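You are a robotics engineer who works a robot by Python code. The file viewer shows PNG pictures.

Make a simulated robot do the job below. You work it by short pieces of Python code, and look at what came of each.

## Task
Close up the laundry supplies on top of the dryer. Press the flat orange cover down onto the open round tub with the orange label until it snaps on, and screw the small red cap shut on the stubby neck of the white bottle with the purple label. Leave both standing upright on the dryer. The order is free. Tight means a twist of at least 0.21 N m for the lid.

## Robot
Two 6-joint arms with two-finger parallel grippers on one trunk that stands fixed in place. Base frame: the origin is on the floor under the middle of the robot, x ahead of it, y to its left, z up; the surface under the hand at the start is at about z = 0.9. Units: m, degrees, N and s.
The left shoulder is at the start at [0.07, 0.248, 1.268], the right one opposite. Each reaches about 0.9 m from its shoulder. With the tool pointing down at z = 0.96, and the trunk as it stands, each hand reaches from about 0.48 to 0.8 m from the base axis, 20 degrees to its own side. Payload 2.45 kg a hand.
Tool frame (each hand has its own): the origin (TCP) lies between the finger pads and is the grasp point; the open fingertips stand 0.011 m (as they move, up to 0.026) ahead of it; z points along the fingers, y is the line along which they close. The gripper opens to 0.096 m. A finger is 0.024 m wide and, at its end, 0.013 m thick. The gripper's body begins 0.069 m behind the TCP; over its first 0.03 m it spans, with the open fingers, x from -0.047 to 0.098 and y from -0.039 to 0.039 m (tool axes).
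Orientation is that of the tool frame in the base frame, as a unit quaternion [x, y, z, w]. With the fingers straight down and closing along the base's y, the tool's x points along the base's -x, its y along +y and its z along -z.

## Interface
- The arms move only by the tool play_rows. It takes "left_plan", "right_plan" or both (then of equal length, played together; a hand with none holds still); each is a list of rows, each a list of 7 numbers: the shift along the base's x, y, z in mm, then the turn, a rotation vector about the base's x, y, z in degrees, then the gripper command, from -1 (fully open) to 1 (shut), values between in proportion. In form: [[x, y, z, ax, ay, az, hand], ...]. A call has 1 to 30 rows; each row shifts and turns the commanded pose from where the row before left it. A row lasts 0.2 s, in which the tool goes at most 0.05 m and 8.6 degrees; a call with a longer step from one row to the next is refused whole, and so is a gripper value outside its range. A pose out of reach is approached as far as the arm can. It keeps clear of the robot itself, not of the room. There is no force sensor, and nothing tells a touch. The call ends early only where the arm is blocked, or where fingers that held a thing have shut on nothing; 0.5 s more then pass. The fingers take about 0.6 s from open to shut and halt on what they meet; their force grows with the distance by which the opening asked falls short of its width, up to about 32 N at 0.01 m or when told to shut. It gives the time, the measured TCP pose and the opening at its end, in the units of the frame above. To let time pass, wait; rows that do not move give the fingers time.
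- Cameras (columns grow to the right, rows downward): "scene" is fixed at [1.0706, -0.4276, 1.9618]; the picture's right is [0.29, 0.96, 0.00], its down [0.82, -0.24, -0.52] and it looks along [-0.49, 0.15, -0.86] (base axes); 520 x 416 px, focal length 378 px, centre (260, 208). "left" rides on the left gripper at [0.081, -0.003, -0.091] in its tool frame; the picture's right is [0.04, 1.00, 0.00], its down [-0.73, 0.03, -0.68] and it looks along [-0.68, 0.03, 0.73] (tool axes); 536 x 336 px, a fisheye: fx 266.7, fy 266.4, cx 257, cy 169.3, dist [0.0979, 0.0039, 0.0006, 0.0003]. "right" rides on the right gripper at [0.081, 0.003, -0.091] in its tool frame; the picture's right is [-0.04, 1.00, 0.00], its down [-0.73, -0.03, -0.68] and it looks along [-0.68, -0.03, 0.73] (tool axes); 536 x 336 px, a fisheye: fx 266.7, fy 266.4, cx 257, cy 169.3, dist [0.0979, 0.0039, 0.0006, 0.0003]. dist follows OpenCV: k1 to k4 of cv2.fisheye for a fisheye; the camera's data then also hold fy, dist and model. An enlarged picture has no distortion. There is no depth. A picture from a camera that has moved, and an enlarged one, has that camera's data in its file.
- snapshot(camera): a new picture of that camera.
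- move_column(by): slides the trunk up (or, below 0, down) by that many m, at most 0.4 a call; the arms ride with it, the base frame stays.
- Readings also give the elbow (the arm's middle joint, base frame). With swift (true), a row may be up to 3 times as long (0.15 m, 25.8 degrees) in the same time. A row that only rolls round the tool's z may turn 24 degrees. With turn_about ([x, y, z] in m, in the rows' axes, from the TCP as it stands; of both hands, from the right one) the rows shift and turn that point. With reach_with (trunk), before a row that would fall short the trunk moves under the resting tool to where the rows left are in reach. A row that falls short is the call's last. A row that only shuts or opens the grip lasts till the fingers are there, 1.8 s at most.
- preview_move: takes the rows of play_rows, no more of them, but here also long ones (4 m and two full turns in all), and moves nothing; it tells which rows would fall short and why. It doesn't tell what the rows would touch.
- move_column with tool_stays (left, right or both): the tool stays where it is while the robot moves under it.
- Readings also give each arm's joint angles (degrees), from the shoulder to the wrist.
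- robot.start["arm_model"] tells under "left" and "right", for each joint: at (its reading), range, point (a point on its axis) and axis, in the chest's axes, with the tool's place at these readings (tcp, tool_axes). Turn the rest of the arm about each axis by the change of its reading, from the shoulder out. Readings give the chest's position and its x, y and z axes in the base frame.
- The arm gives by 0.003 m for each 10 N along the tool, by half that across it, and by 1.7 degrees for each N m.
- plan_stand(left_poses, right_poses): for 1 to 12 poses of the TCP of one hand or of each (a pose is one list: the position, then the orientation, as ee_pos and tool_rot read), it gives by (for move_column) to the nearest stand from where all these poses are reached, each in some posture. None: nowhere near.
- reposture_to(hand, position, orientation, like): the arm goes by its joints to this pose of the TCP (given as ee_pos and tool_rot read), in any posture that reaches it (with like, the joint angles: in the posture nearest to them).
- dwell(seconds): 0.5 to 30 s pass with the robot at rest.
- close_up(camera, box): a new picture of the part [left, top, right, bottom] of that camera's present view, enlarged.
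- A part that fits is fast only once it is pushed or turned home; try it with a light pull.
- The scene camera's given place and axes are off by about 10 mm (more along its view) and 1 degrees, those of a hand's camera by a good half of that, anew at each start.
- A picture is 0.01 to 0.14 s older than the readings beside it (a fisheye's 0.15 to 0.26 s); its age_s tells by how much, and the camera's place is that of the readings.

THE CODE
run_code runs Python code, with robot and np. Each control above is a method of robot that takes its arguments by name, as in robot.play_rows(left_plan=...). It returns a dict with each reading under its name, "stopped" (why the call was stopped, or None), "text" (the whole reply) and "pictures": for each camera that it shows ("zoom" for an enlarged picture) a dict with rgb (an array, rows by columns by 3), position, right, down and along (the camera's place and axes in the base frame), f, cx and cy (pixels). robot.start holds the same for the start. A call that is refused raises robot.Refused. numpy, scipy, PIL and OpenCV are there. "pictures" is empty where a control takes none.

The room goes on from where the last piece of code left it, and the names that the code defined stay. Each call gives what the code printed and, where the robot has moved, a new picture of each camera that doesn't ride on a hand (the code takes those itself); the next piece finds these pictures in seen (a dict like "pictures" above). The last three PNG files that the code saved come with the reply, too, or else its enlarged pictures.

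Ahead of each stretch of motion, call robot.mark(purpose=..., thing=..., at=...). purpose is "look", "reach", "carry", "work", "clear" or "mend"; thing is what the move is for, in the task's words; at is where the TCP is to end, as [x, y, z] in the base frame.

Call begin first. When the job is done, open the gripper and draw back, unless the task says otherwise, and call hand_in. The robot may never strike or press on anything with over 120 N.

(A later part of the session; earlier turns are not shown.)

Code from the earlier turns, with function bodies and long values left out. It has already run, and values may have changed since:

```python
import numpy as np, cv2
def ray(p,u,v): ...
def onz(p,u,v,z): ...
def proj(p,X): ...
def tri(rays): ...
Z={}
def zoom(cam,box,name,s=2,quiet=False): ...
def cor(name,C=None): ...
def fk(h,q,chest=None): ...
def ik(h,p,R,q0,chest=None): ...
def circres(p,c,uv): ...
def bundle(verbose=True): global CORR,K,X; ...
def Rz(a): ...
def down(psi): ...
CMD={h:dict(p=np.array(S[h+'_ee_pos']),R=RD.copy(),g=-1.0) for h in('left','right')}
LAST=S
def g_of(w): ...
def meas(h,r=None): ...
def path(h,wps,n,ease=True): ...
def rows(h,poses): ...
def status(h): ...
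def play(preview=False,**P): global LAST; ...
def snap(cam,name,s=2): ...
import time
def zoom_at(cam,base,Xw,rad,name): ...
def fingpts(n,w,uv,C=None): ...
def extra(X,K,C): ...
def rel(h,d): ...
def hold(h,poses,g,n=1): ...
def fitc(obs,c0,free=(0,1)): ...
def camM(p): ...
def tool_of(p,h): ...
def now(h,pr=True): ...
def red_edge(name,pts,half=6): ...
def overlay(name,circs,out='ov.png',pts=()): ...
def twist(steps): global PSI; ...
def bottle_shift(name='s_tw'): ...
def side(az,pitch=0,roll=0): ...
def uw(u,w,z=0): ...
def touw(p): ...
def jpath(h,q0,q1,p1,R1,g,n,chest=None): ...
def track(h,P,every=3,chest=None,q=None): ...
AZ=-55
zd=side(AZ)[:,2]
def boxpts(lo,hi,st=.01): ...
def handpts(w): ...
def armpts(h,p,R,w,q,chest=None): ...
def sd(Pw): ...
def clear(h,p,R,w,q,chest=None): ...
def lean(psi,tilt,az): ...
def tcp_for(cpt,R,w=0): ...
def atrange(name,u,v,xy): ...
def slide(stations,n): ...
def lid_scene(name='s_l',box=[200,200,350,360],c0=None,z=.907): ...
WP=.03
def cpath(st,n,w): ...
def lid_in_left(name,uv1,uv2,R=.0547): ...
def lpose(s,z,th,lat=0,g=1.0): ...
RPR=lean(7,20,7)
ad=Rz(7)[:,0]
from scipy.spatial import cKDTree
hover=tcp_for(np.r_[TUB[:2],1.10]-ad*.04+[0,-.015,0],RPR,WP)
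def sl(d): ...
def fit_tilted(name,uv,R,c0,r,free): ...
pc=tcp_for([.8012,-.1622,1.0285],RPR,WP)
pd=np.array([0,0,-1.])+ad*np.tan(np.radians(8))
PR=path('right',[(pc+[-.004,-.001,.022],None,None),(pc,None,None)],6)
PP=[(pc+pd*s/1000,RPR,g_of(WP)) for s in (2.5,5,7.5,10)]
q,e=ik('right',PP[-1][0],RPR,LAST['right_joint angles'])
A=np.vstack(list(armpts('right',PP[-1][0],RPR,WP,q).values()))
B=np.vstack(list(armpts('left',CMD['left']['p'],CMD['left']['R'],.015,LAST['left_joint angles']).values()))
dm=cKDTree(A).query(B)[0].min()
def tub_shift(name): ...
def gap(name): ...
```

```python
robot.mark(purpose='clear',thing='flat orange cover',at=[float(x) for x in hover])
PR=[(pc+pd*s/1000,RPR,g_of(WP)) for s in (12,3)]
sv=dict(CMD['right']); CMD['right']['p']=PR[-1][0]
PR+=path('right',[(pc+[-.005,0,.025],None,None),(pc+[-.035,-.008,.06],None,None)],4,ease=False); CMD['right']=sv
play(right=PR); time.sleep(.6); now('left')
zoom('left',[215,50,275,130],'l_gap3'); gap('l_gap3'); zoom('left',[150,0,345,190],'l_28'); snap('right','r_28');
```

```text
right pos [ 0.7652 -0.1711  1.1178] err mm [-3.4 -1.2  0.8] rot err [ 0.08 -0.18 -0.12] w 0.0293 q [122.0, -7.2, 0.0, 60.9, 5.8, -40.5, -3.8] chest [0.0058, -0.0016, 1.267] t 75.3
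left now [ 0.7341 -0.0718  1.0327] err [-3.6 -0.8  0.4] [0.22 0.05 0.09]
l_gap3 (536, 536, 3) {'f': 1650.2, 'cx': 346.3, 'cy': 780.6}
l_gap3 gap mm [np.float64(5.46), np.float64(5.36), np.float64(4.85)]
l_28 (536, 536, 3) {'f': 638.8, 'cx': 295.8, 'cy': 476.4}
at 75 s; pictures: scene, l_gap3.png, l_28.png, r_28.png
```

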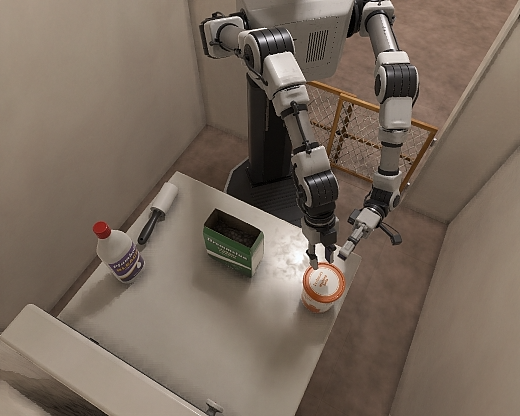

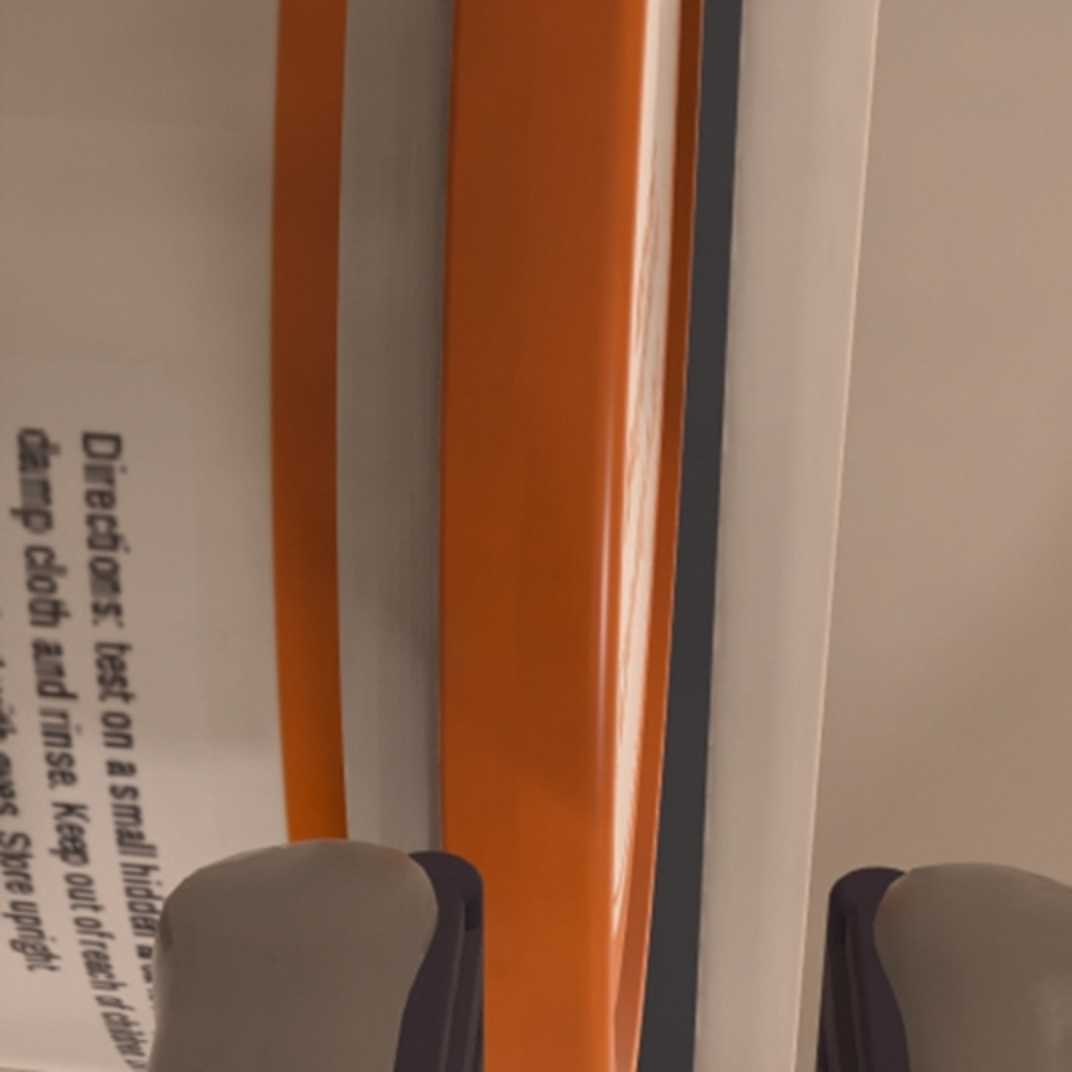

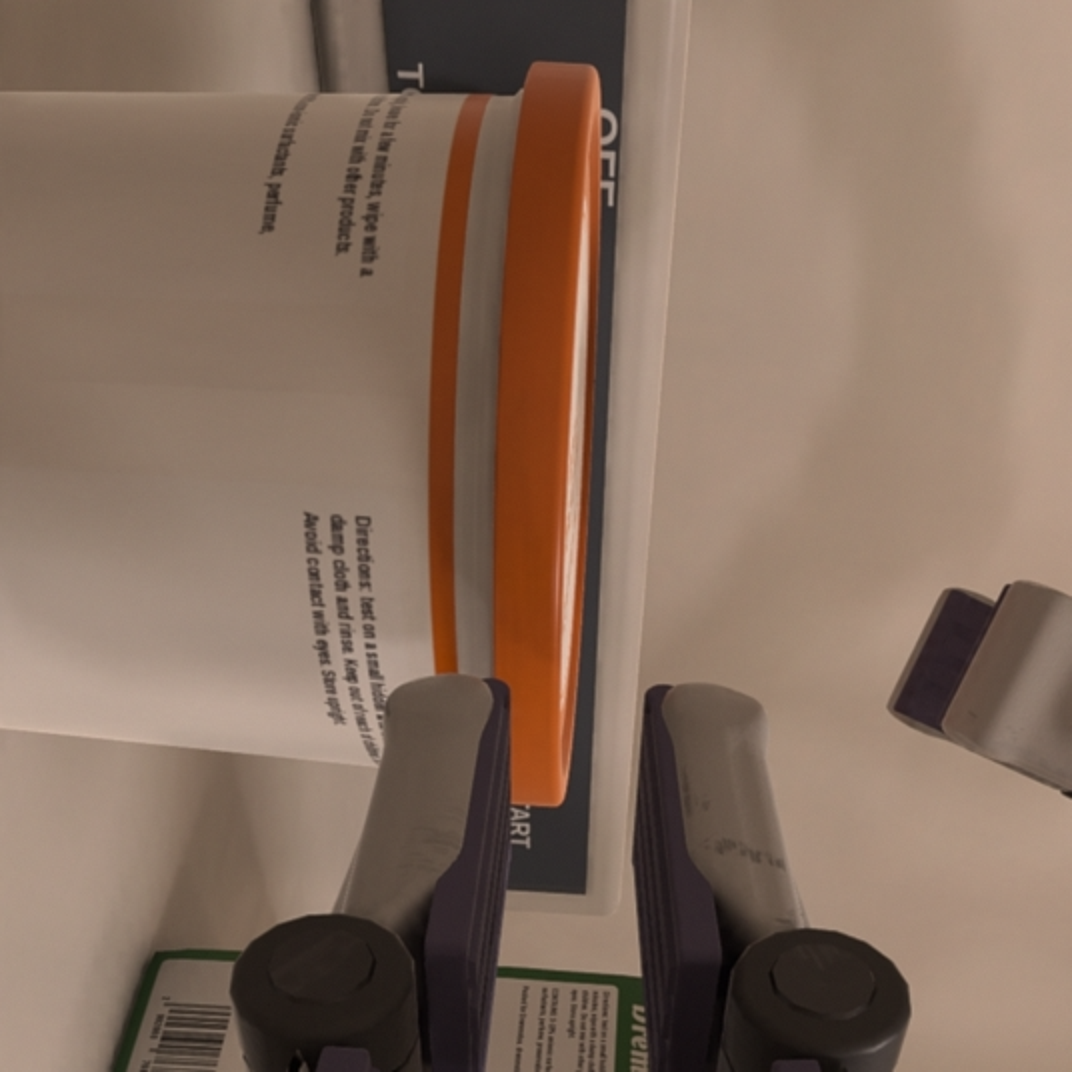

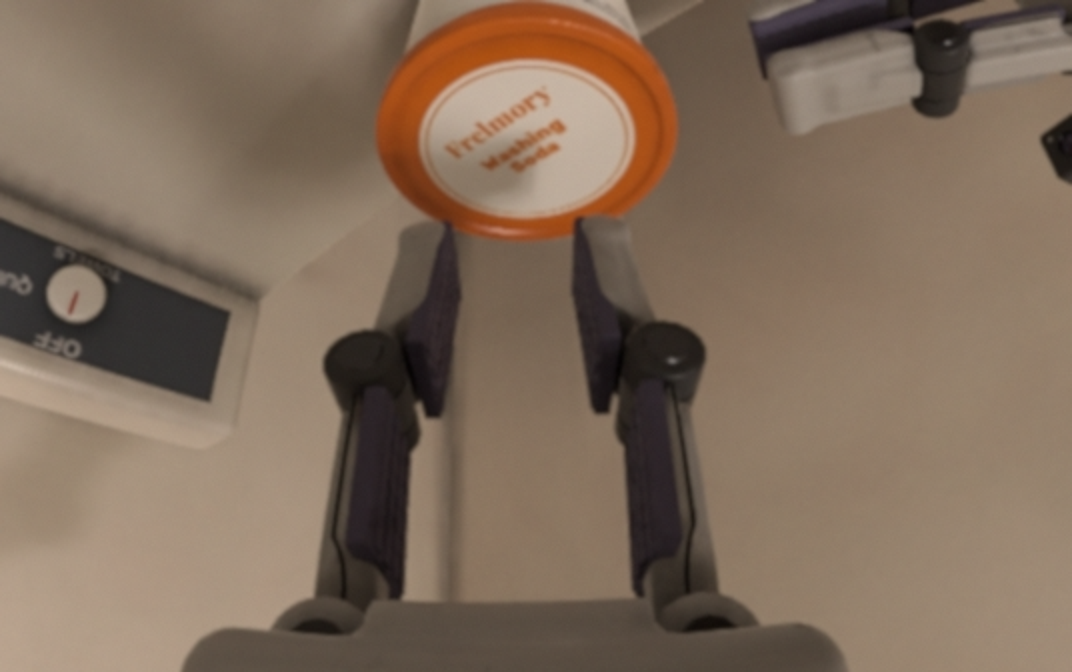

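```python
li=lid_in_left('l_28',(565,61),(535,806)); tp,tR=tool_of(Z['l_28'],'left'); lc=tp+tR@[li[0],0,li[1]]
o,d=ray(cor('l_28'),497/2,480/2); dd=d[:2]; oo=o[:2]-lc[:2]; A_=dd@dd;B_=oo@dd; t=(-B_-np.sqrt(B_**2-A_*(oo@oo-.0547**2)))/A_; zb=(o+t*d)[2]
print(li,lc,zb)
WT=.022; Rl=side(AZ,0,-90)
tg=np.r_[lc[:2],zb-.0025+WT/2]-zd*(.0518+.026)
dlt=tg-tp; print(dlt)
robot.mark(purpose='work',thing='flat orange cover',at=[float(x) for x in tg+[0,0,.006]])
PL=path('left',[(rel('left',dlt)-zd*.012,Rl,g_of(WT)),(rel('left',dlt),None,None)],6)
PL+=[(PL[-1][0]+[0,0,s/1000],Rl,g_of(WT)) for s in (.5,2.5,4.5,6)]
play(left=PL); time.sleep(.6); now('left')
zoom('left',[150,0,345,190],'l_29'); zoom('scene',[294,256,352,318],'s_29'); tub_shift('s_29'); zoom('right',[185,0,400,145],'r_29');
```

```text
[0.00112933 0.11109887] [ 0.79885498 -0.1620171   1.02786653] 1.0196342884288636
[ 0.02010564 -0.02644366 -0.00452615]
left pos [ 0.7573 -0.0994  1.0324] err mm [-0.5 -1.9 -1.3] rot err [0.   0.26 0.13] w 0.0219 q [94.9, -18.1, 0.0, 57.7, 137.3, -62.1, 115.2] chest [0.0082, -0.0009, 1.2678] t 77.8
left now [ 0.7567 -0.0979  1.0346] err [-1.1 -0.4  0.9] [-0.04 -0.01  0.07]
l_29 (536, 536, 3) {'f': 638.8, 'cx': 295.8, 'cy': 476.4}
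s_29 (416, 520, 3) {'f': 2534.7, 'cx': -162.7, 'cy': -322.1}
tub shift mm [(0.2, -0.3, 0.98), (0.3, -0.5, 0.99), (-0.5, 0.3, 0.77)]
r_29 (536, 536, 3) {'f': 566.4, 'cx': 172.1, 'cy': 509.2}
at 78 s; pictures: scene, l_29.png, s_29.png, r_29.png
```

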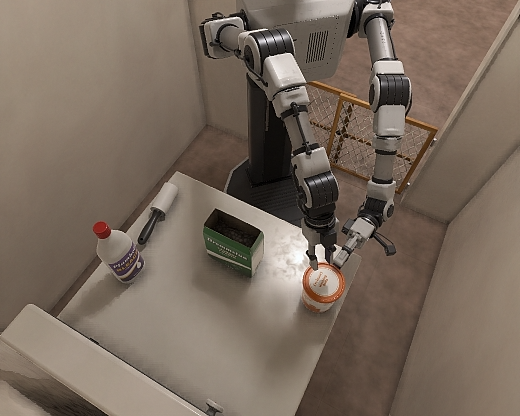

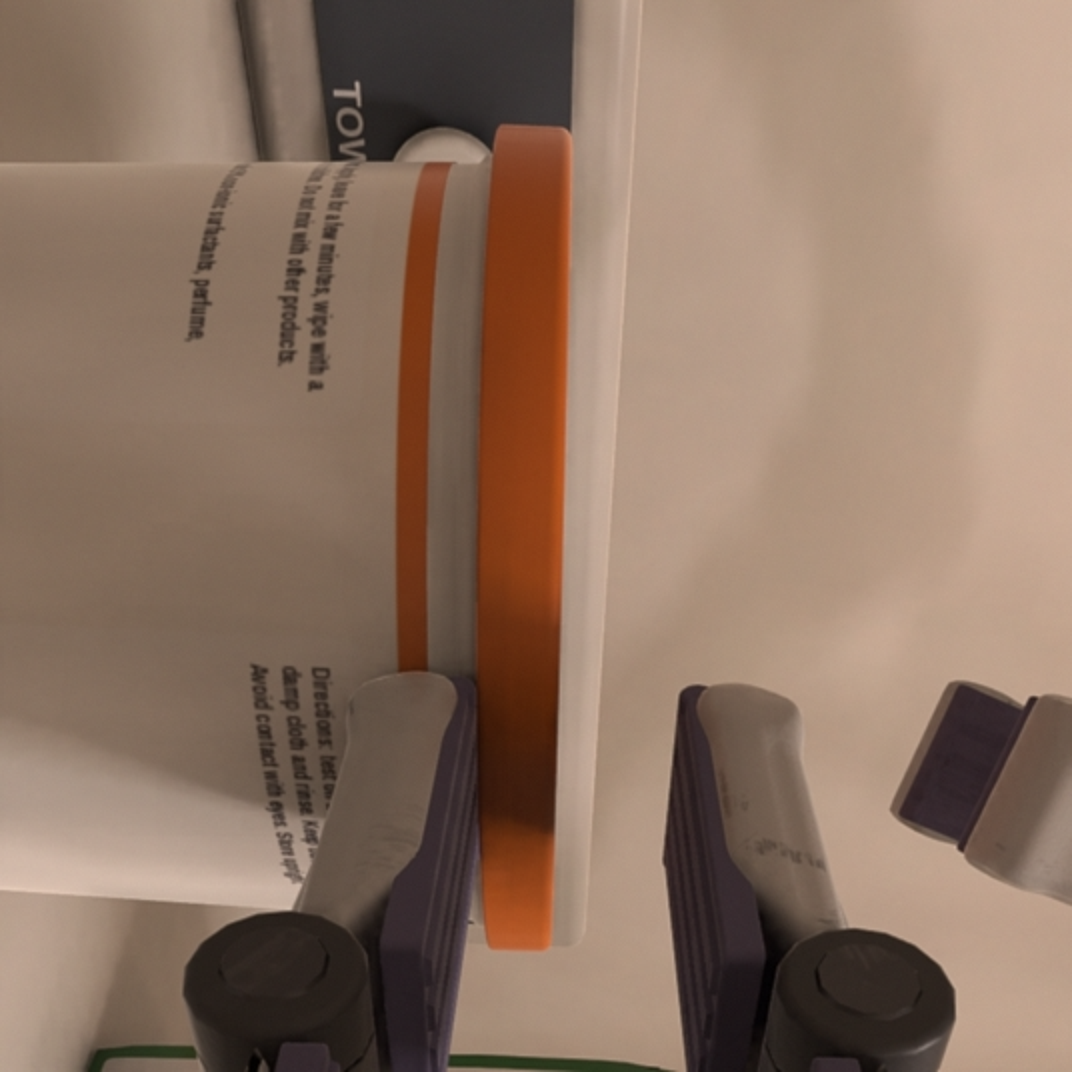

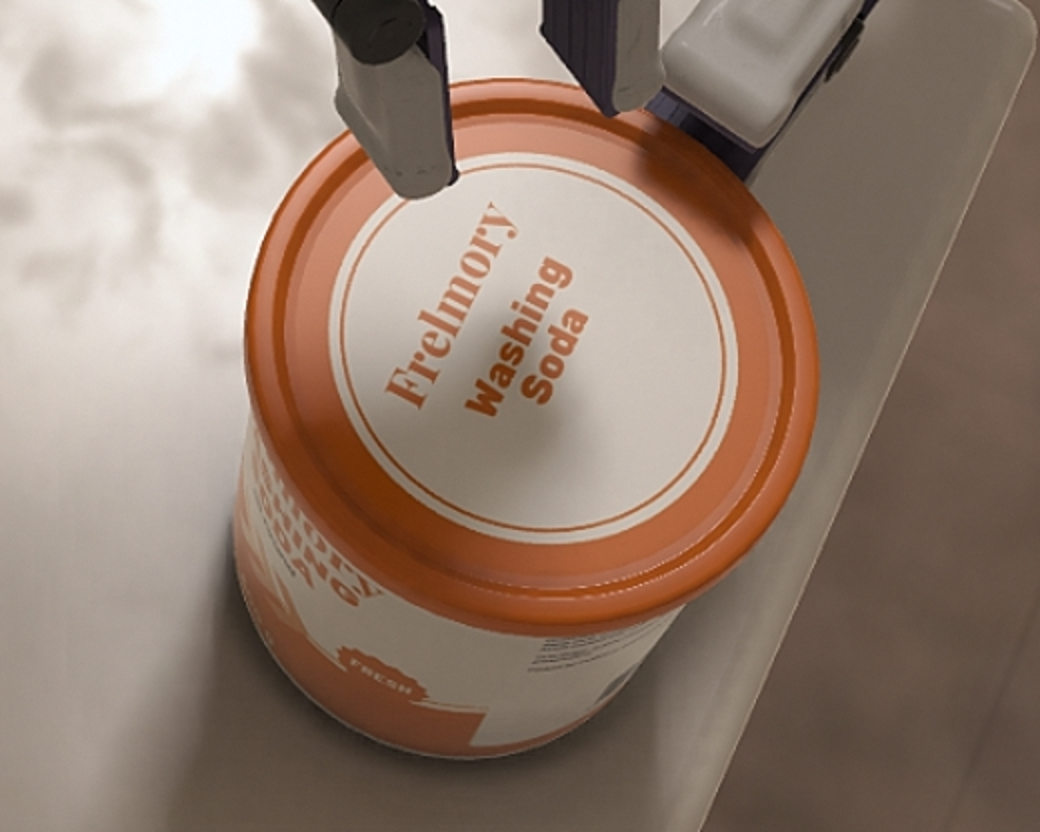

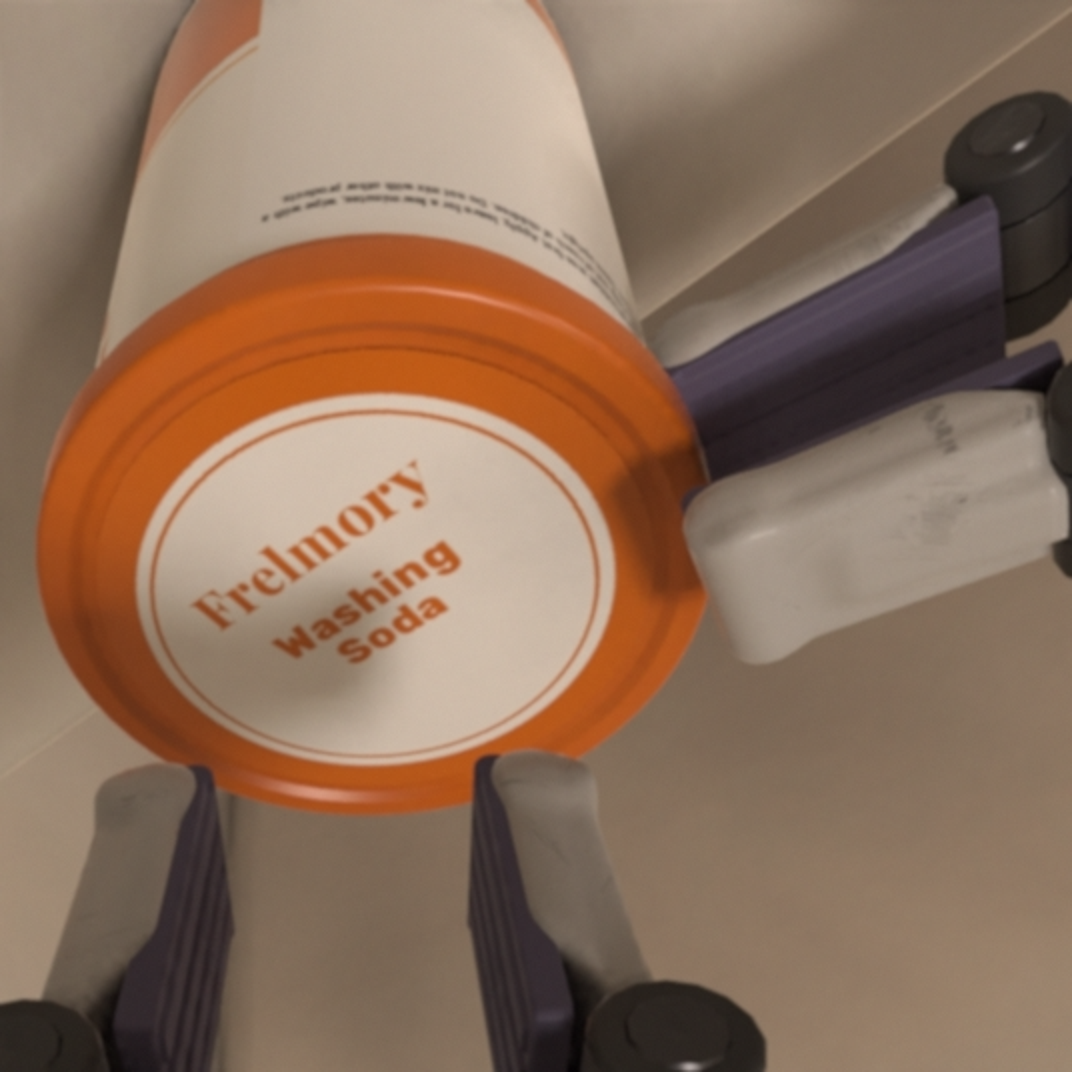

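```python
c=dict(CMD['left'])
PL=[(c['p']-[0,0,s/1000],Rl,c['g']) for s in (2,4,6,6.5)]
CMD['left']['p']=PL[-1][0]
PL+=path('left',[(PL[-1][0]-zd*.04,None,None),(PL[-1][0]-zd*.19+[0,.02,.06],None,-1.0)],9); CMD['left']=c
PR=path('right',[(rel('right',[-.03,-.01,.06]),lean(5,16,7),None),((.61,-.235,1.29),down(0),-1.0)],13)
txt=robot.preview_move(left_plan=rows('left',PL),right_plan=rows('right',PR))['text']; print(txt)
if 'every row' in txt:
    robot.mark(purpose='clear',thing='flat orange cover',at=[float(x) for x in PL[-1][0]])
    play(left=PL,right=PR); time.sleep(.6)
    zoom('scene',[294,256,352,318],'s_30'); tub_shift('s_30'); zoom('scene',[80,170,280,300],'s_31'); zoom('left',[140,0,330,150],'l_30')
```

```text
every row is in reach
left pos [0.6461 0.0777 1.0874] err mm [-2.7 -0.5  0.2] rot err [-0.1   0.05 -0.03] w 0.0954 q [113.3, -0.1, 0.0, 101.2, 124.5, -83.3, 99.9] chest [0.0054, 0.0007, 1.2667] t 81.1
right pos [ 0.6078 -0.2351  1.2912] err mm [-2.2 -0.1  1.2] rot err [ 0.34 -0.   -0.11] w 0.0961 q [148.0, -1.4, 0.0, 76.5, 1.6, -71.1, 0.2] chest [0.0054, 0.0007, 1.2667] t 81.1
s_30 (416, 520, 3) {'f': 2534.7, 'cx': -162.7, 'cy': -322.1}
tub shift mm [(0.4, -1.0, 0.99), (0.3, -0.9, 0.99), (0.4, -0.9, 0.89)]
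s_31 (416, 520, 3) {'f': 982.2, 'cx': 468.0, 'cy': 137.8}
l_30 (536, 536, 3) {'f': 653.8, 'cx': 333.9, 'cy': 533.7}
at 81 s; pictures: scene, s_30.png, s_31.png, l_30.png
```

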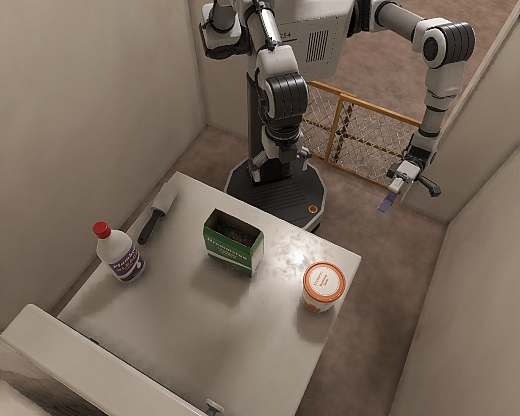

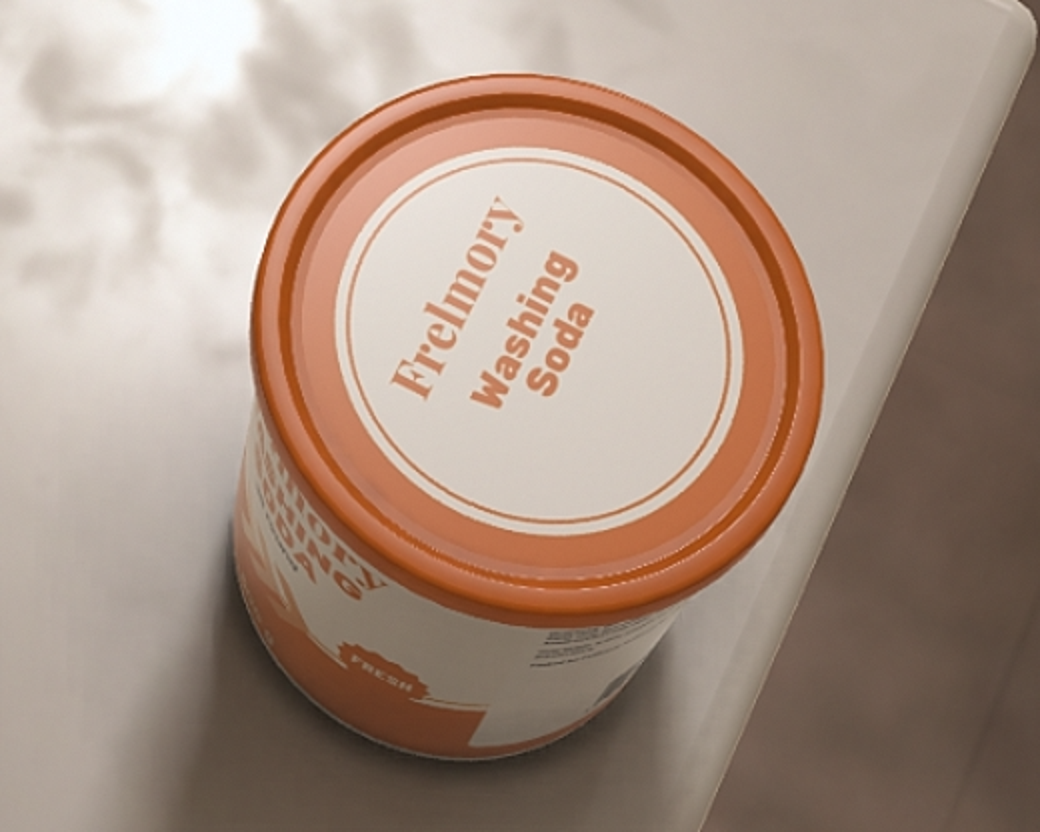

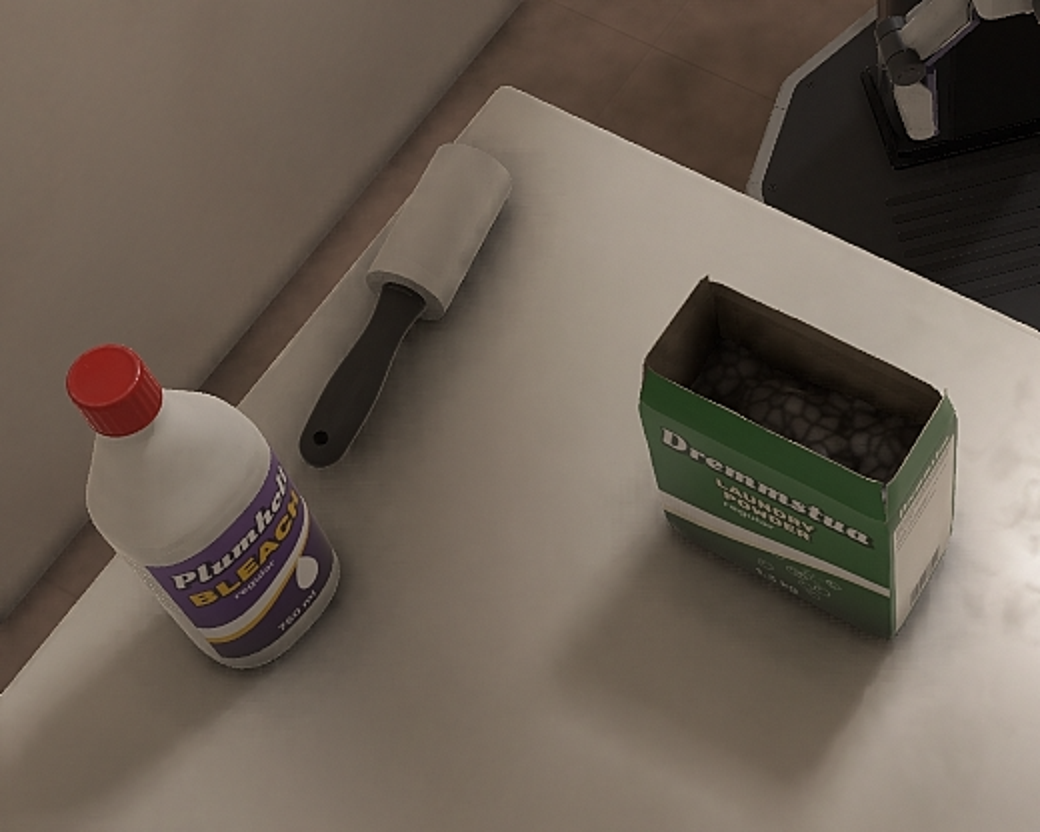

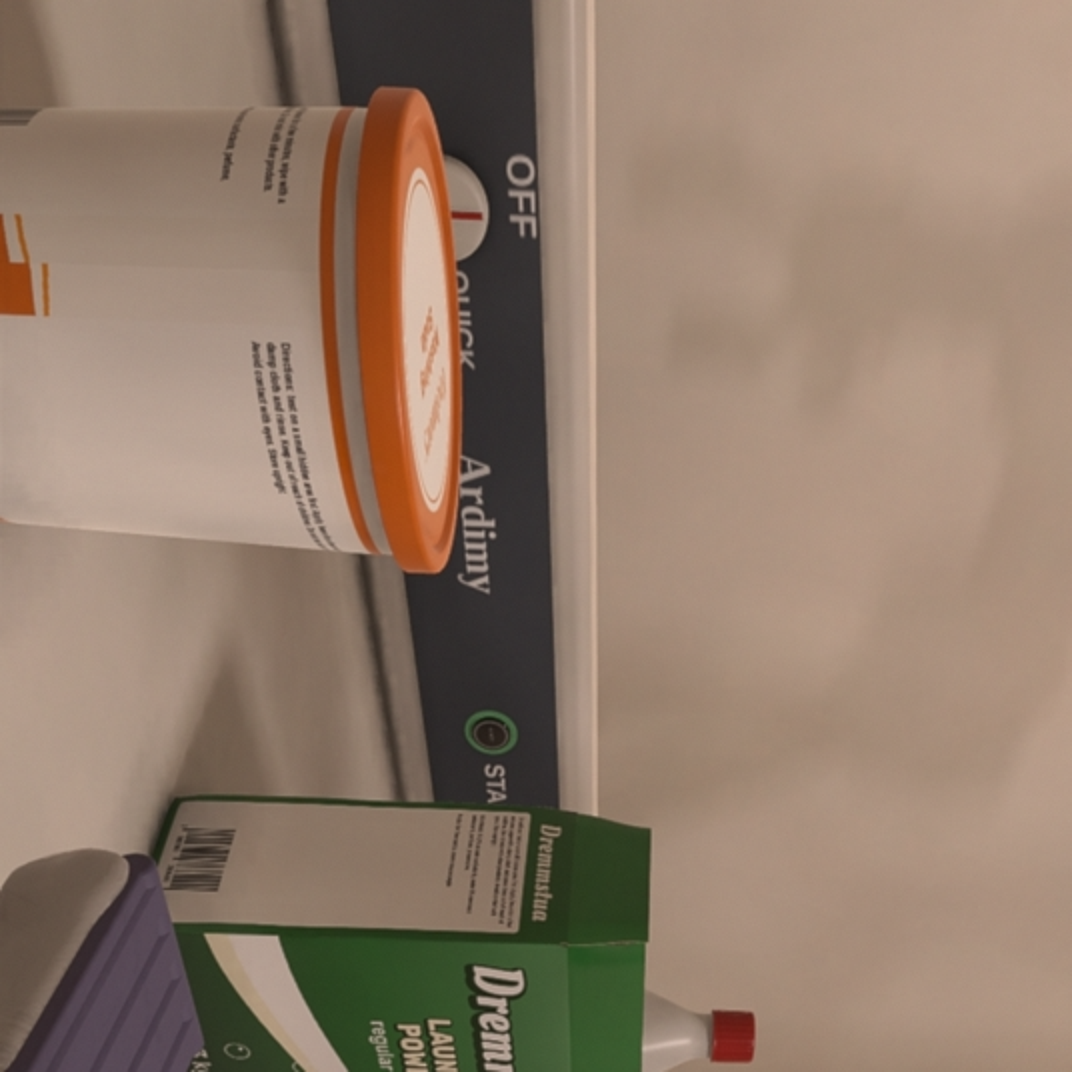

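Request:
hand_in()

```text
Handed in.
```

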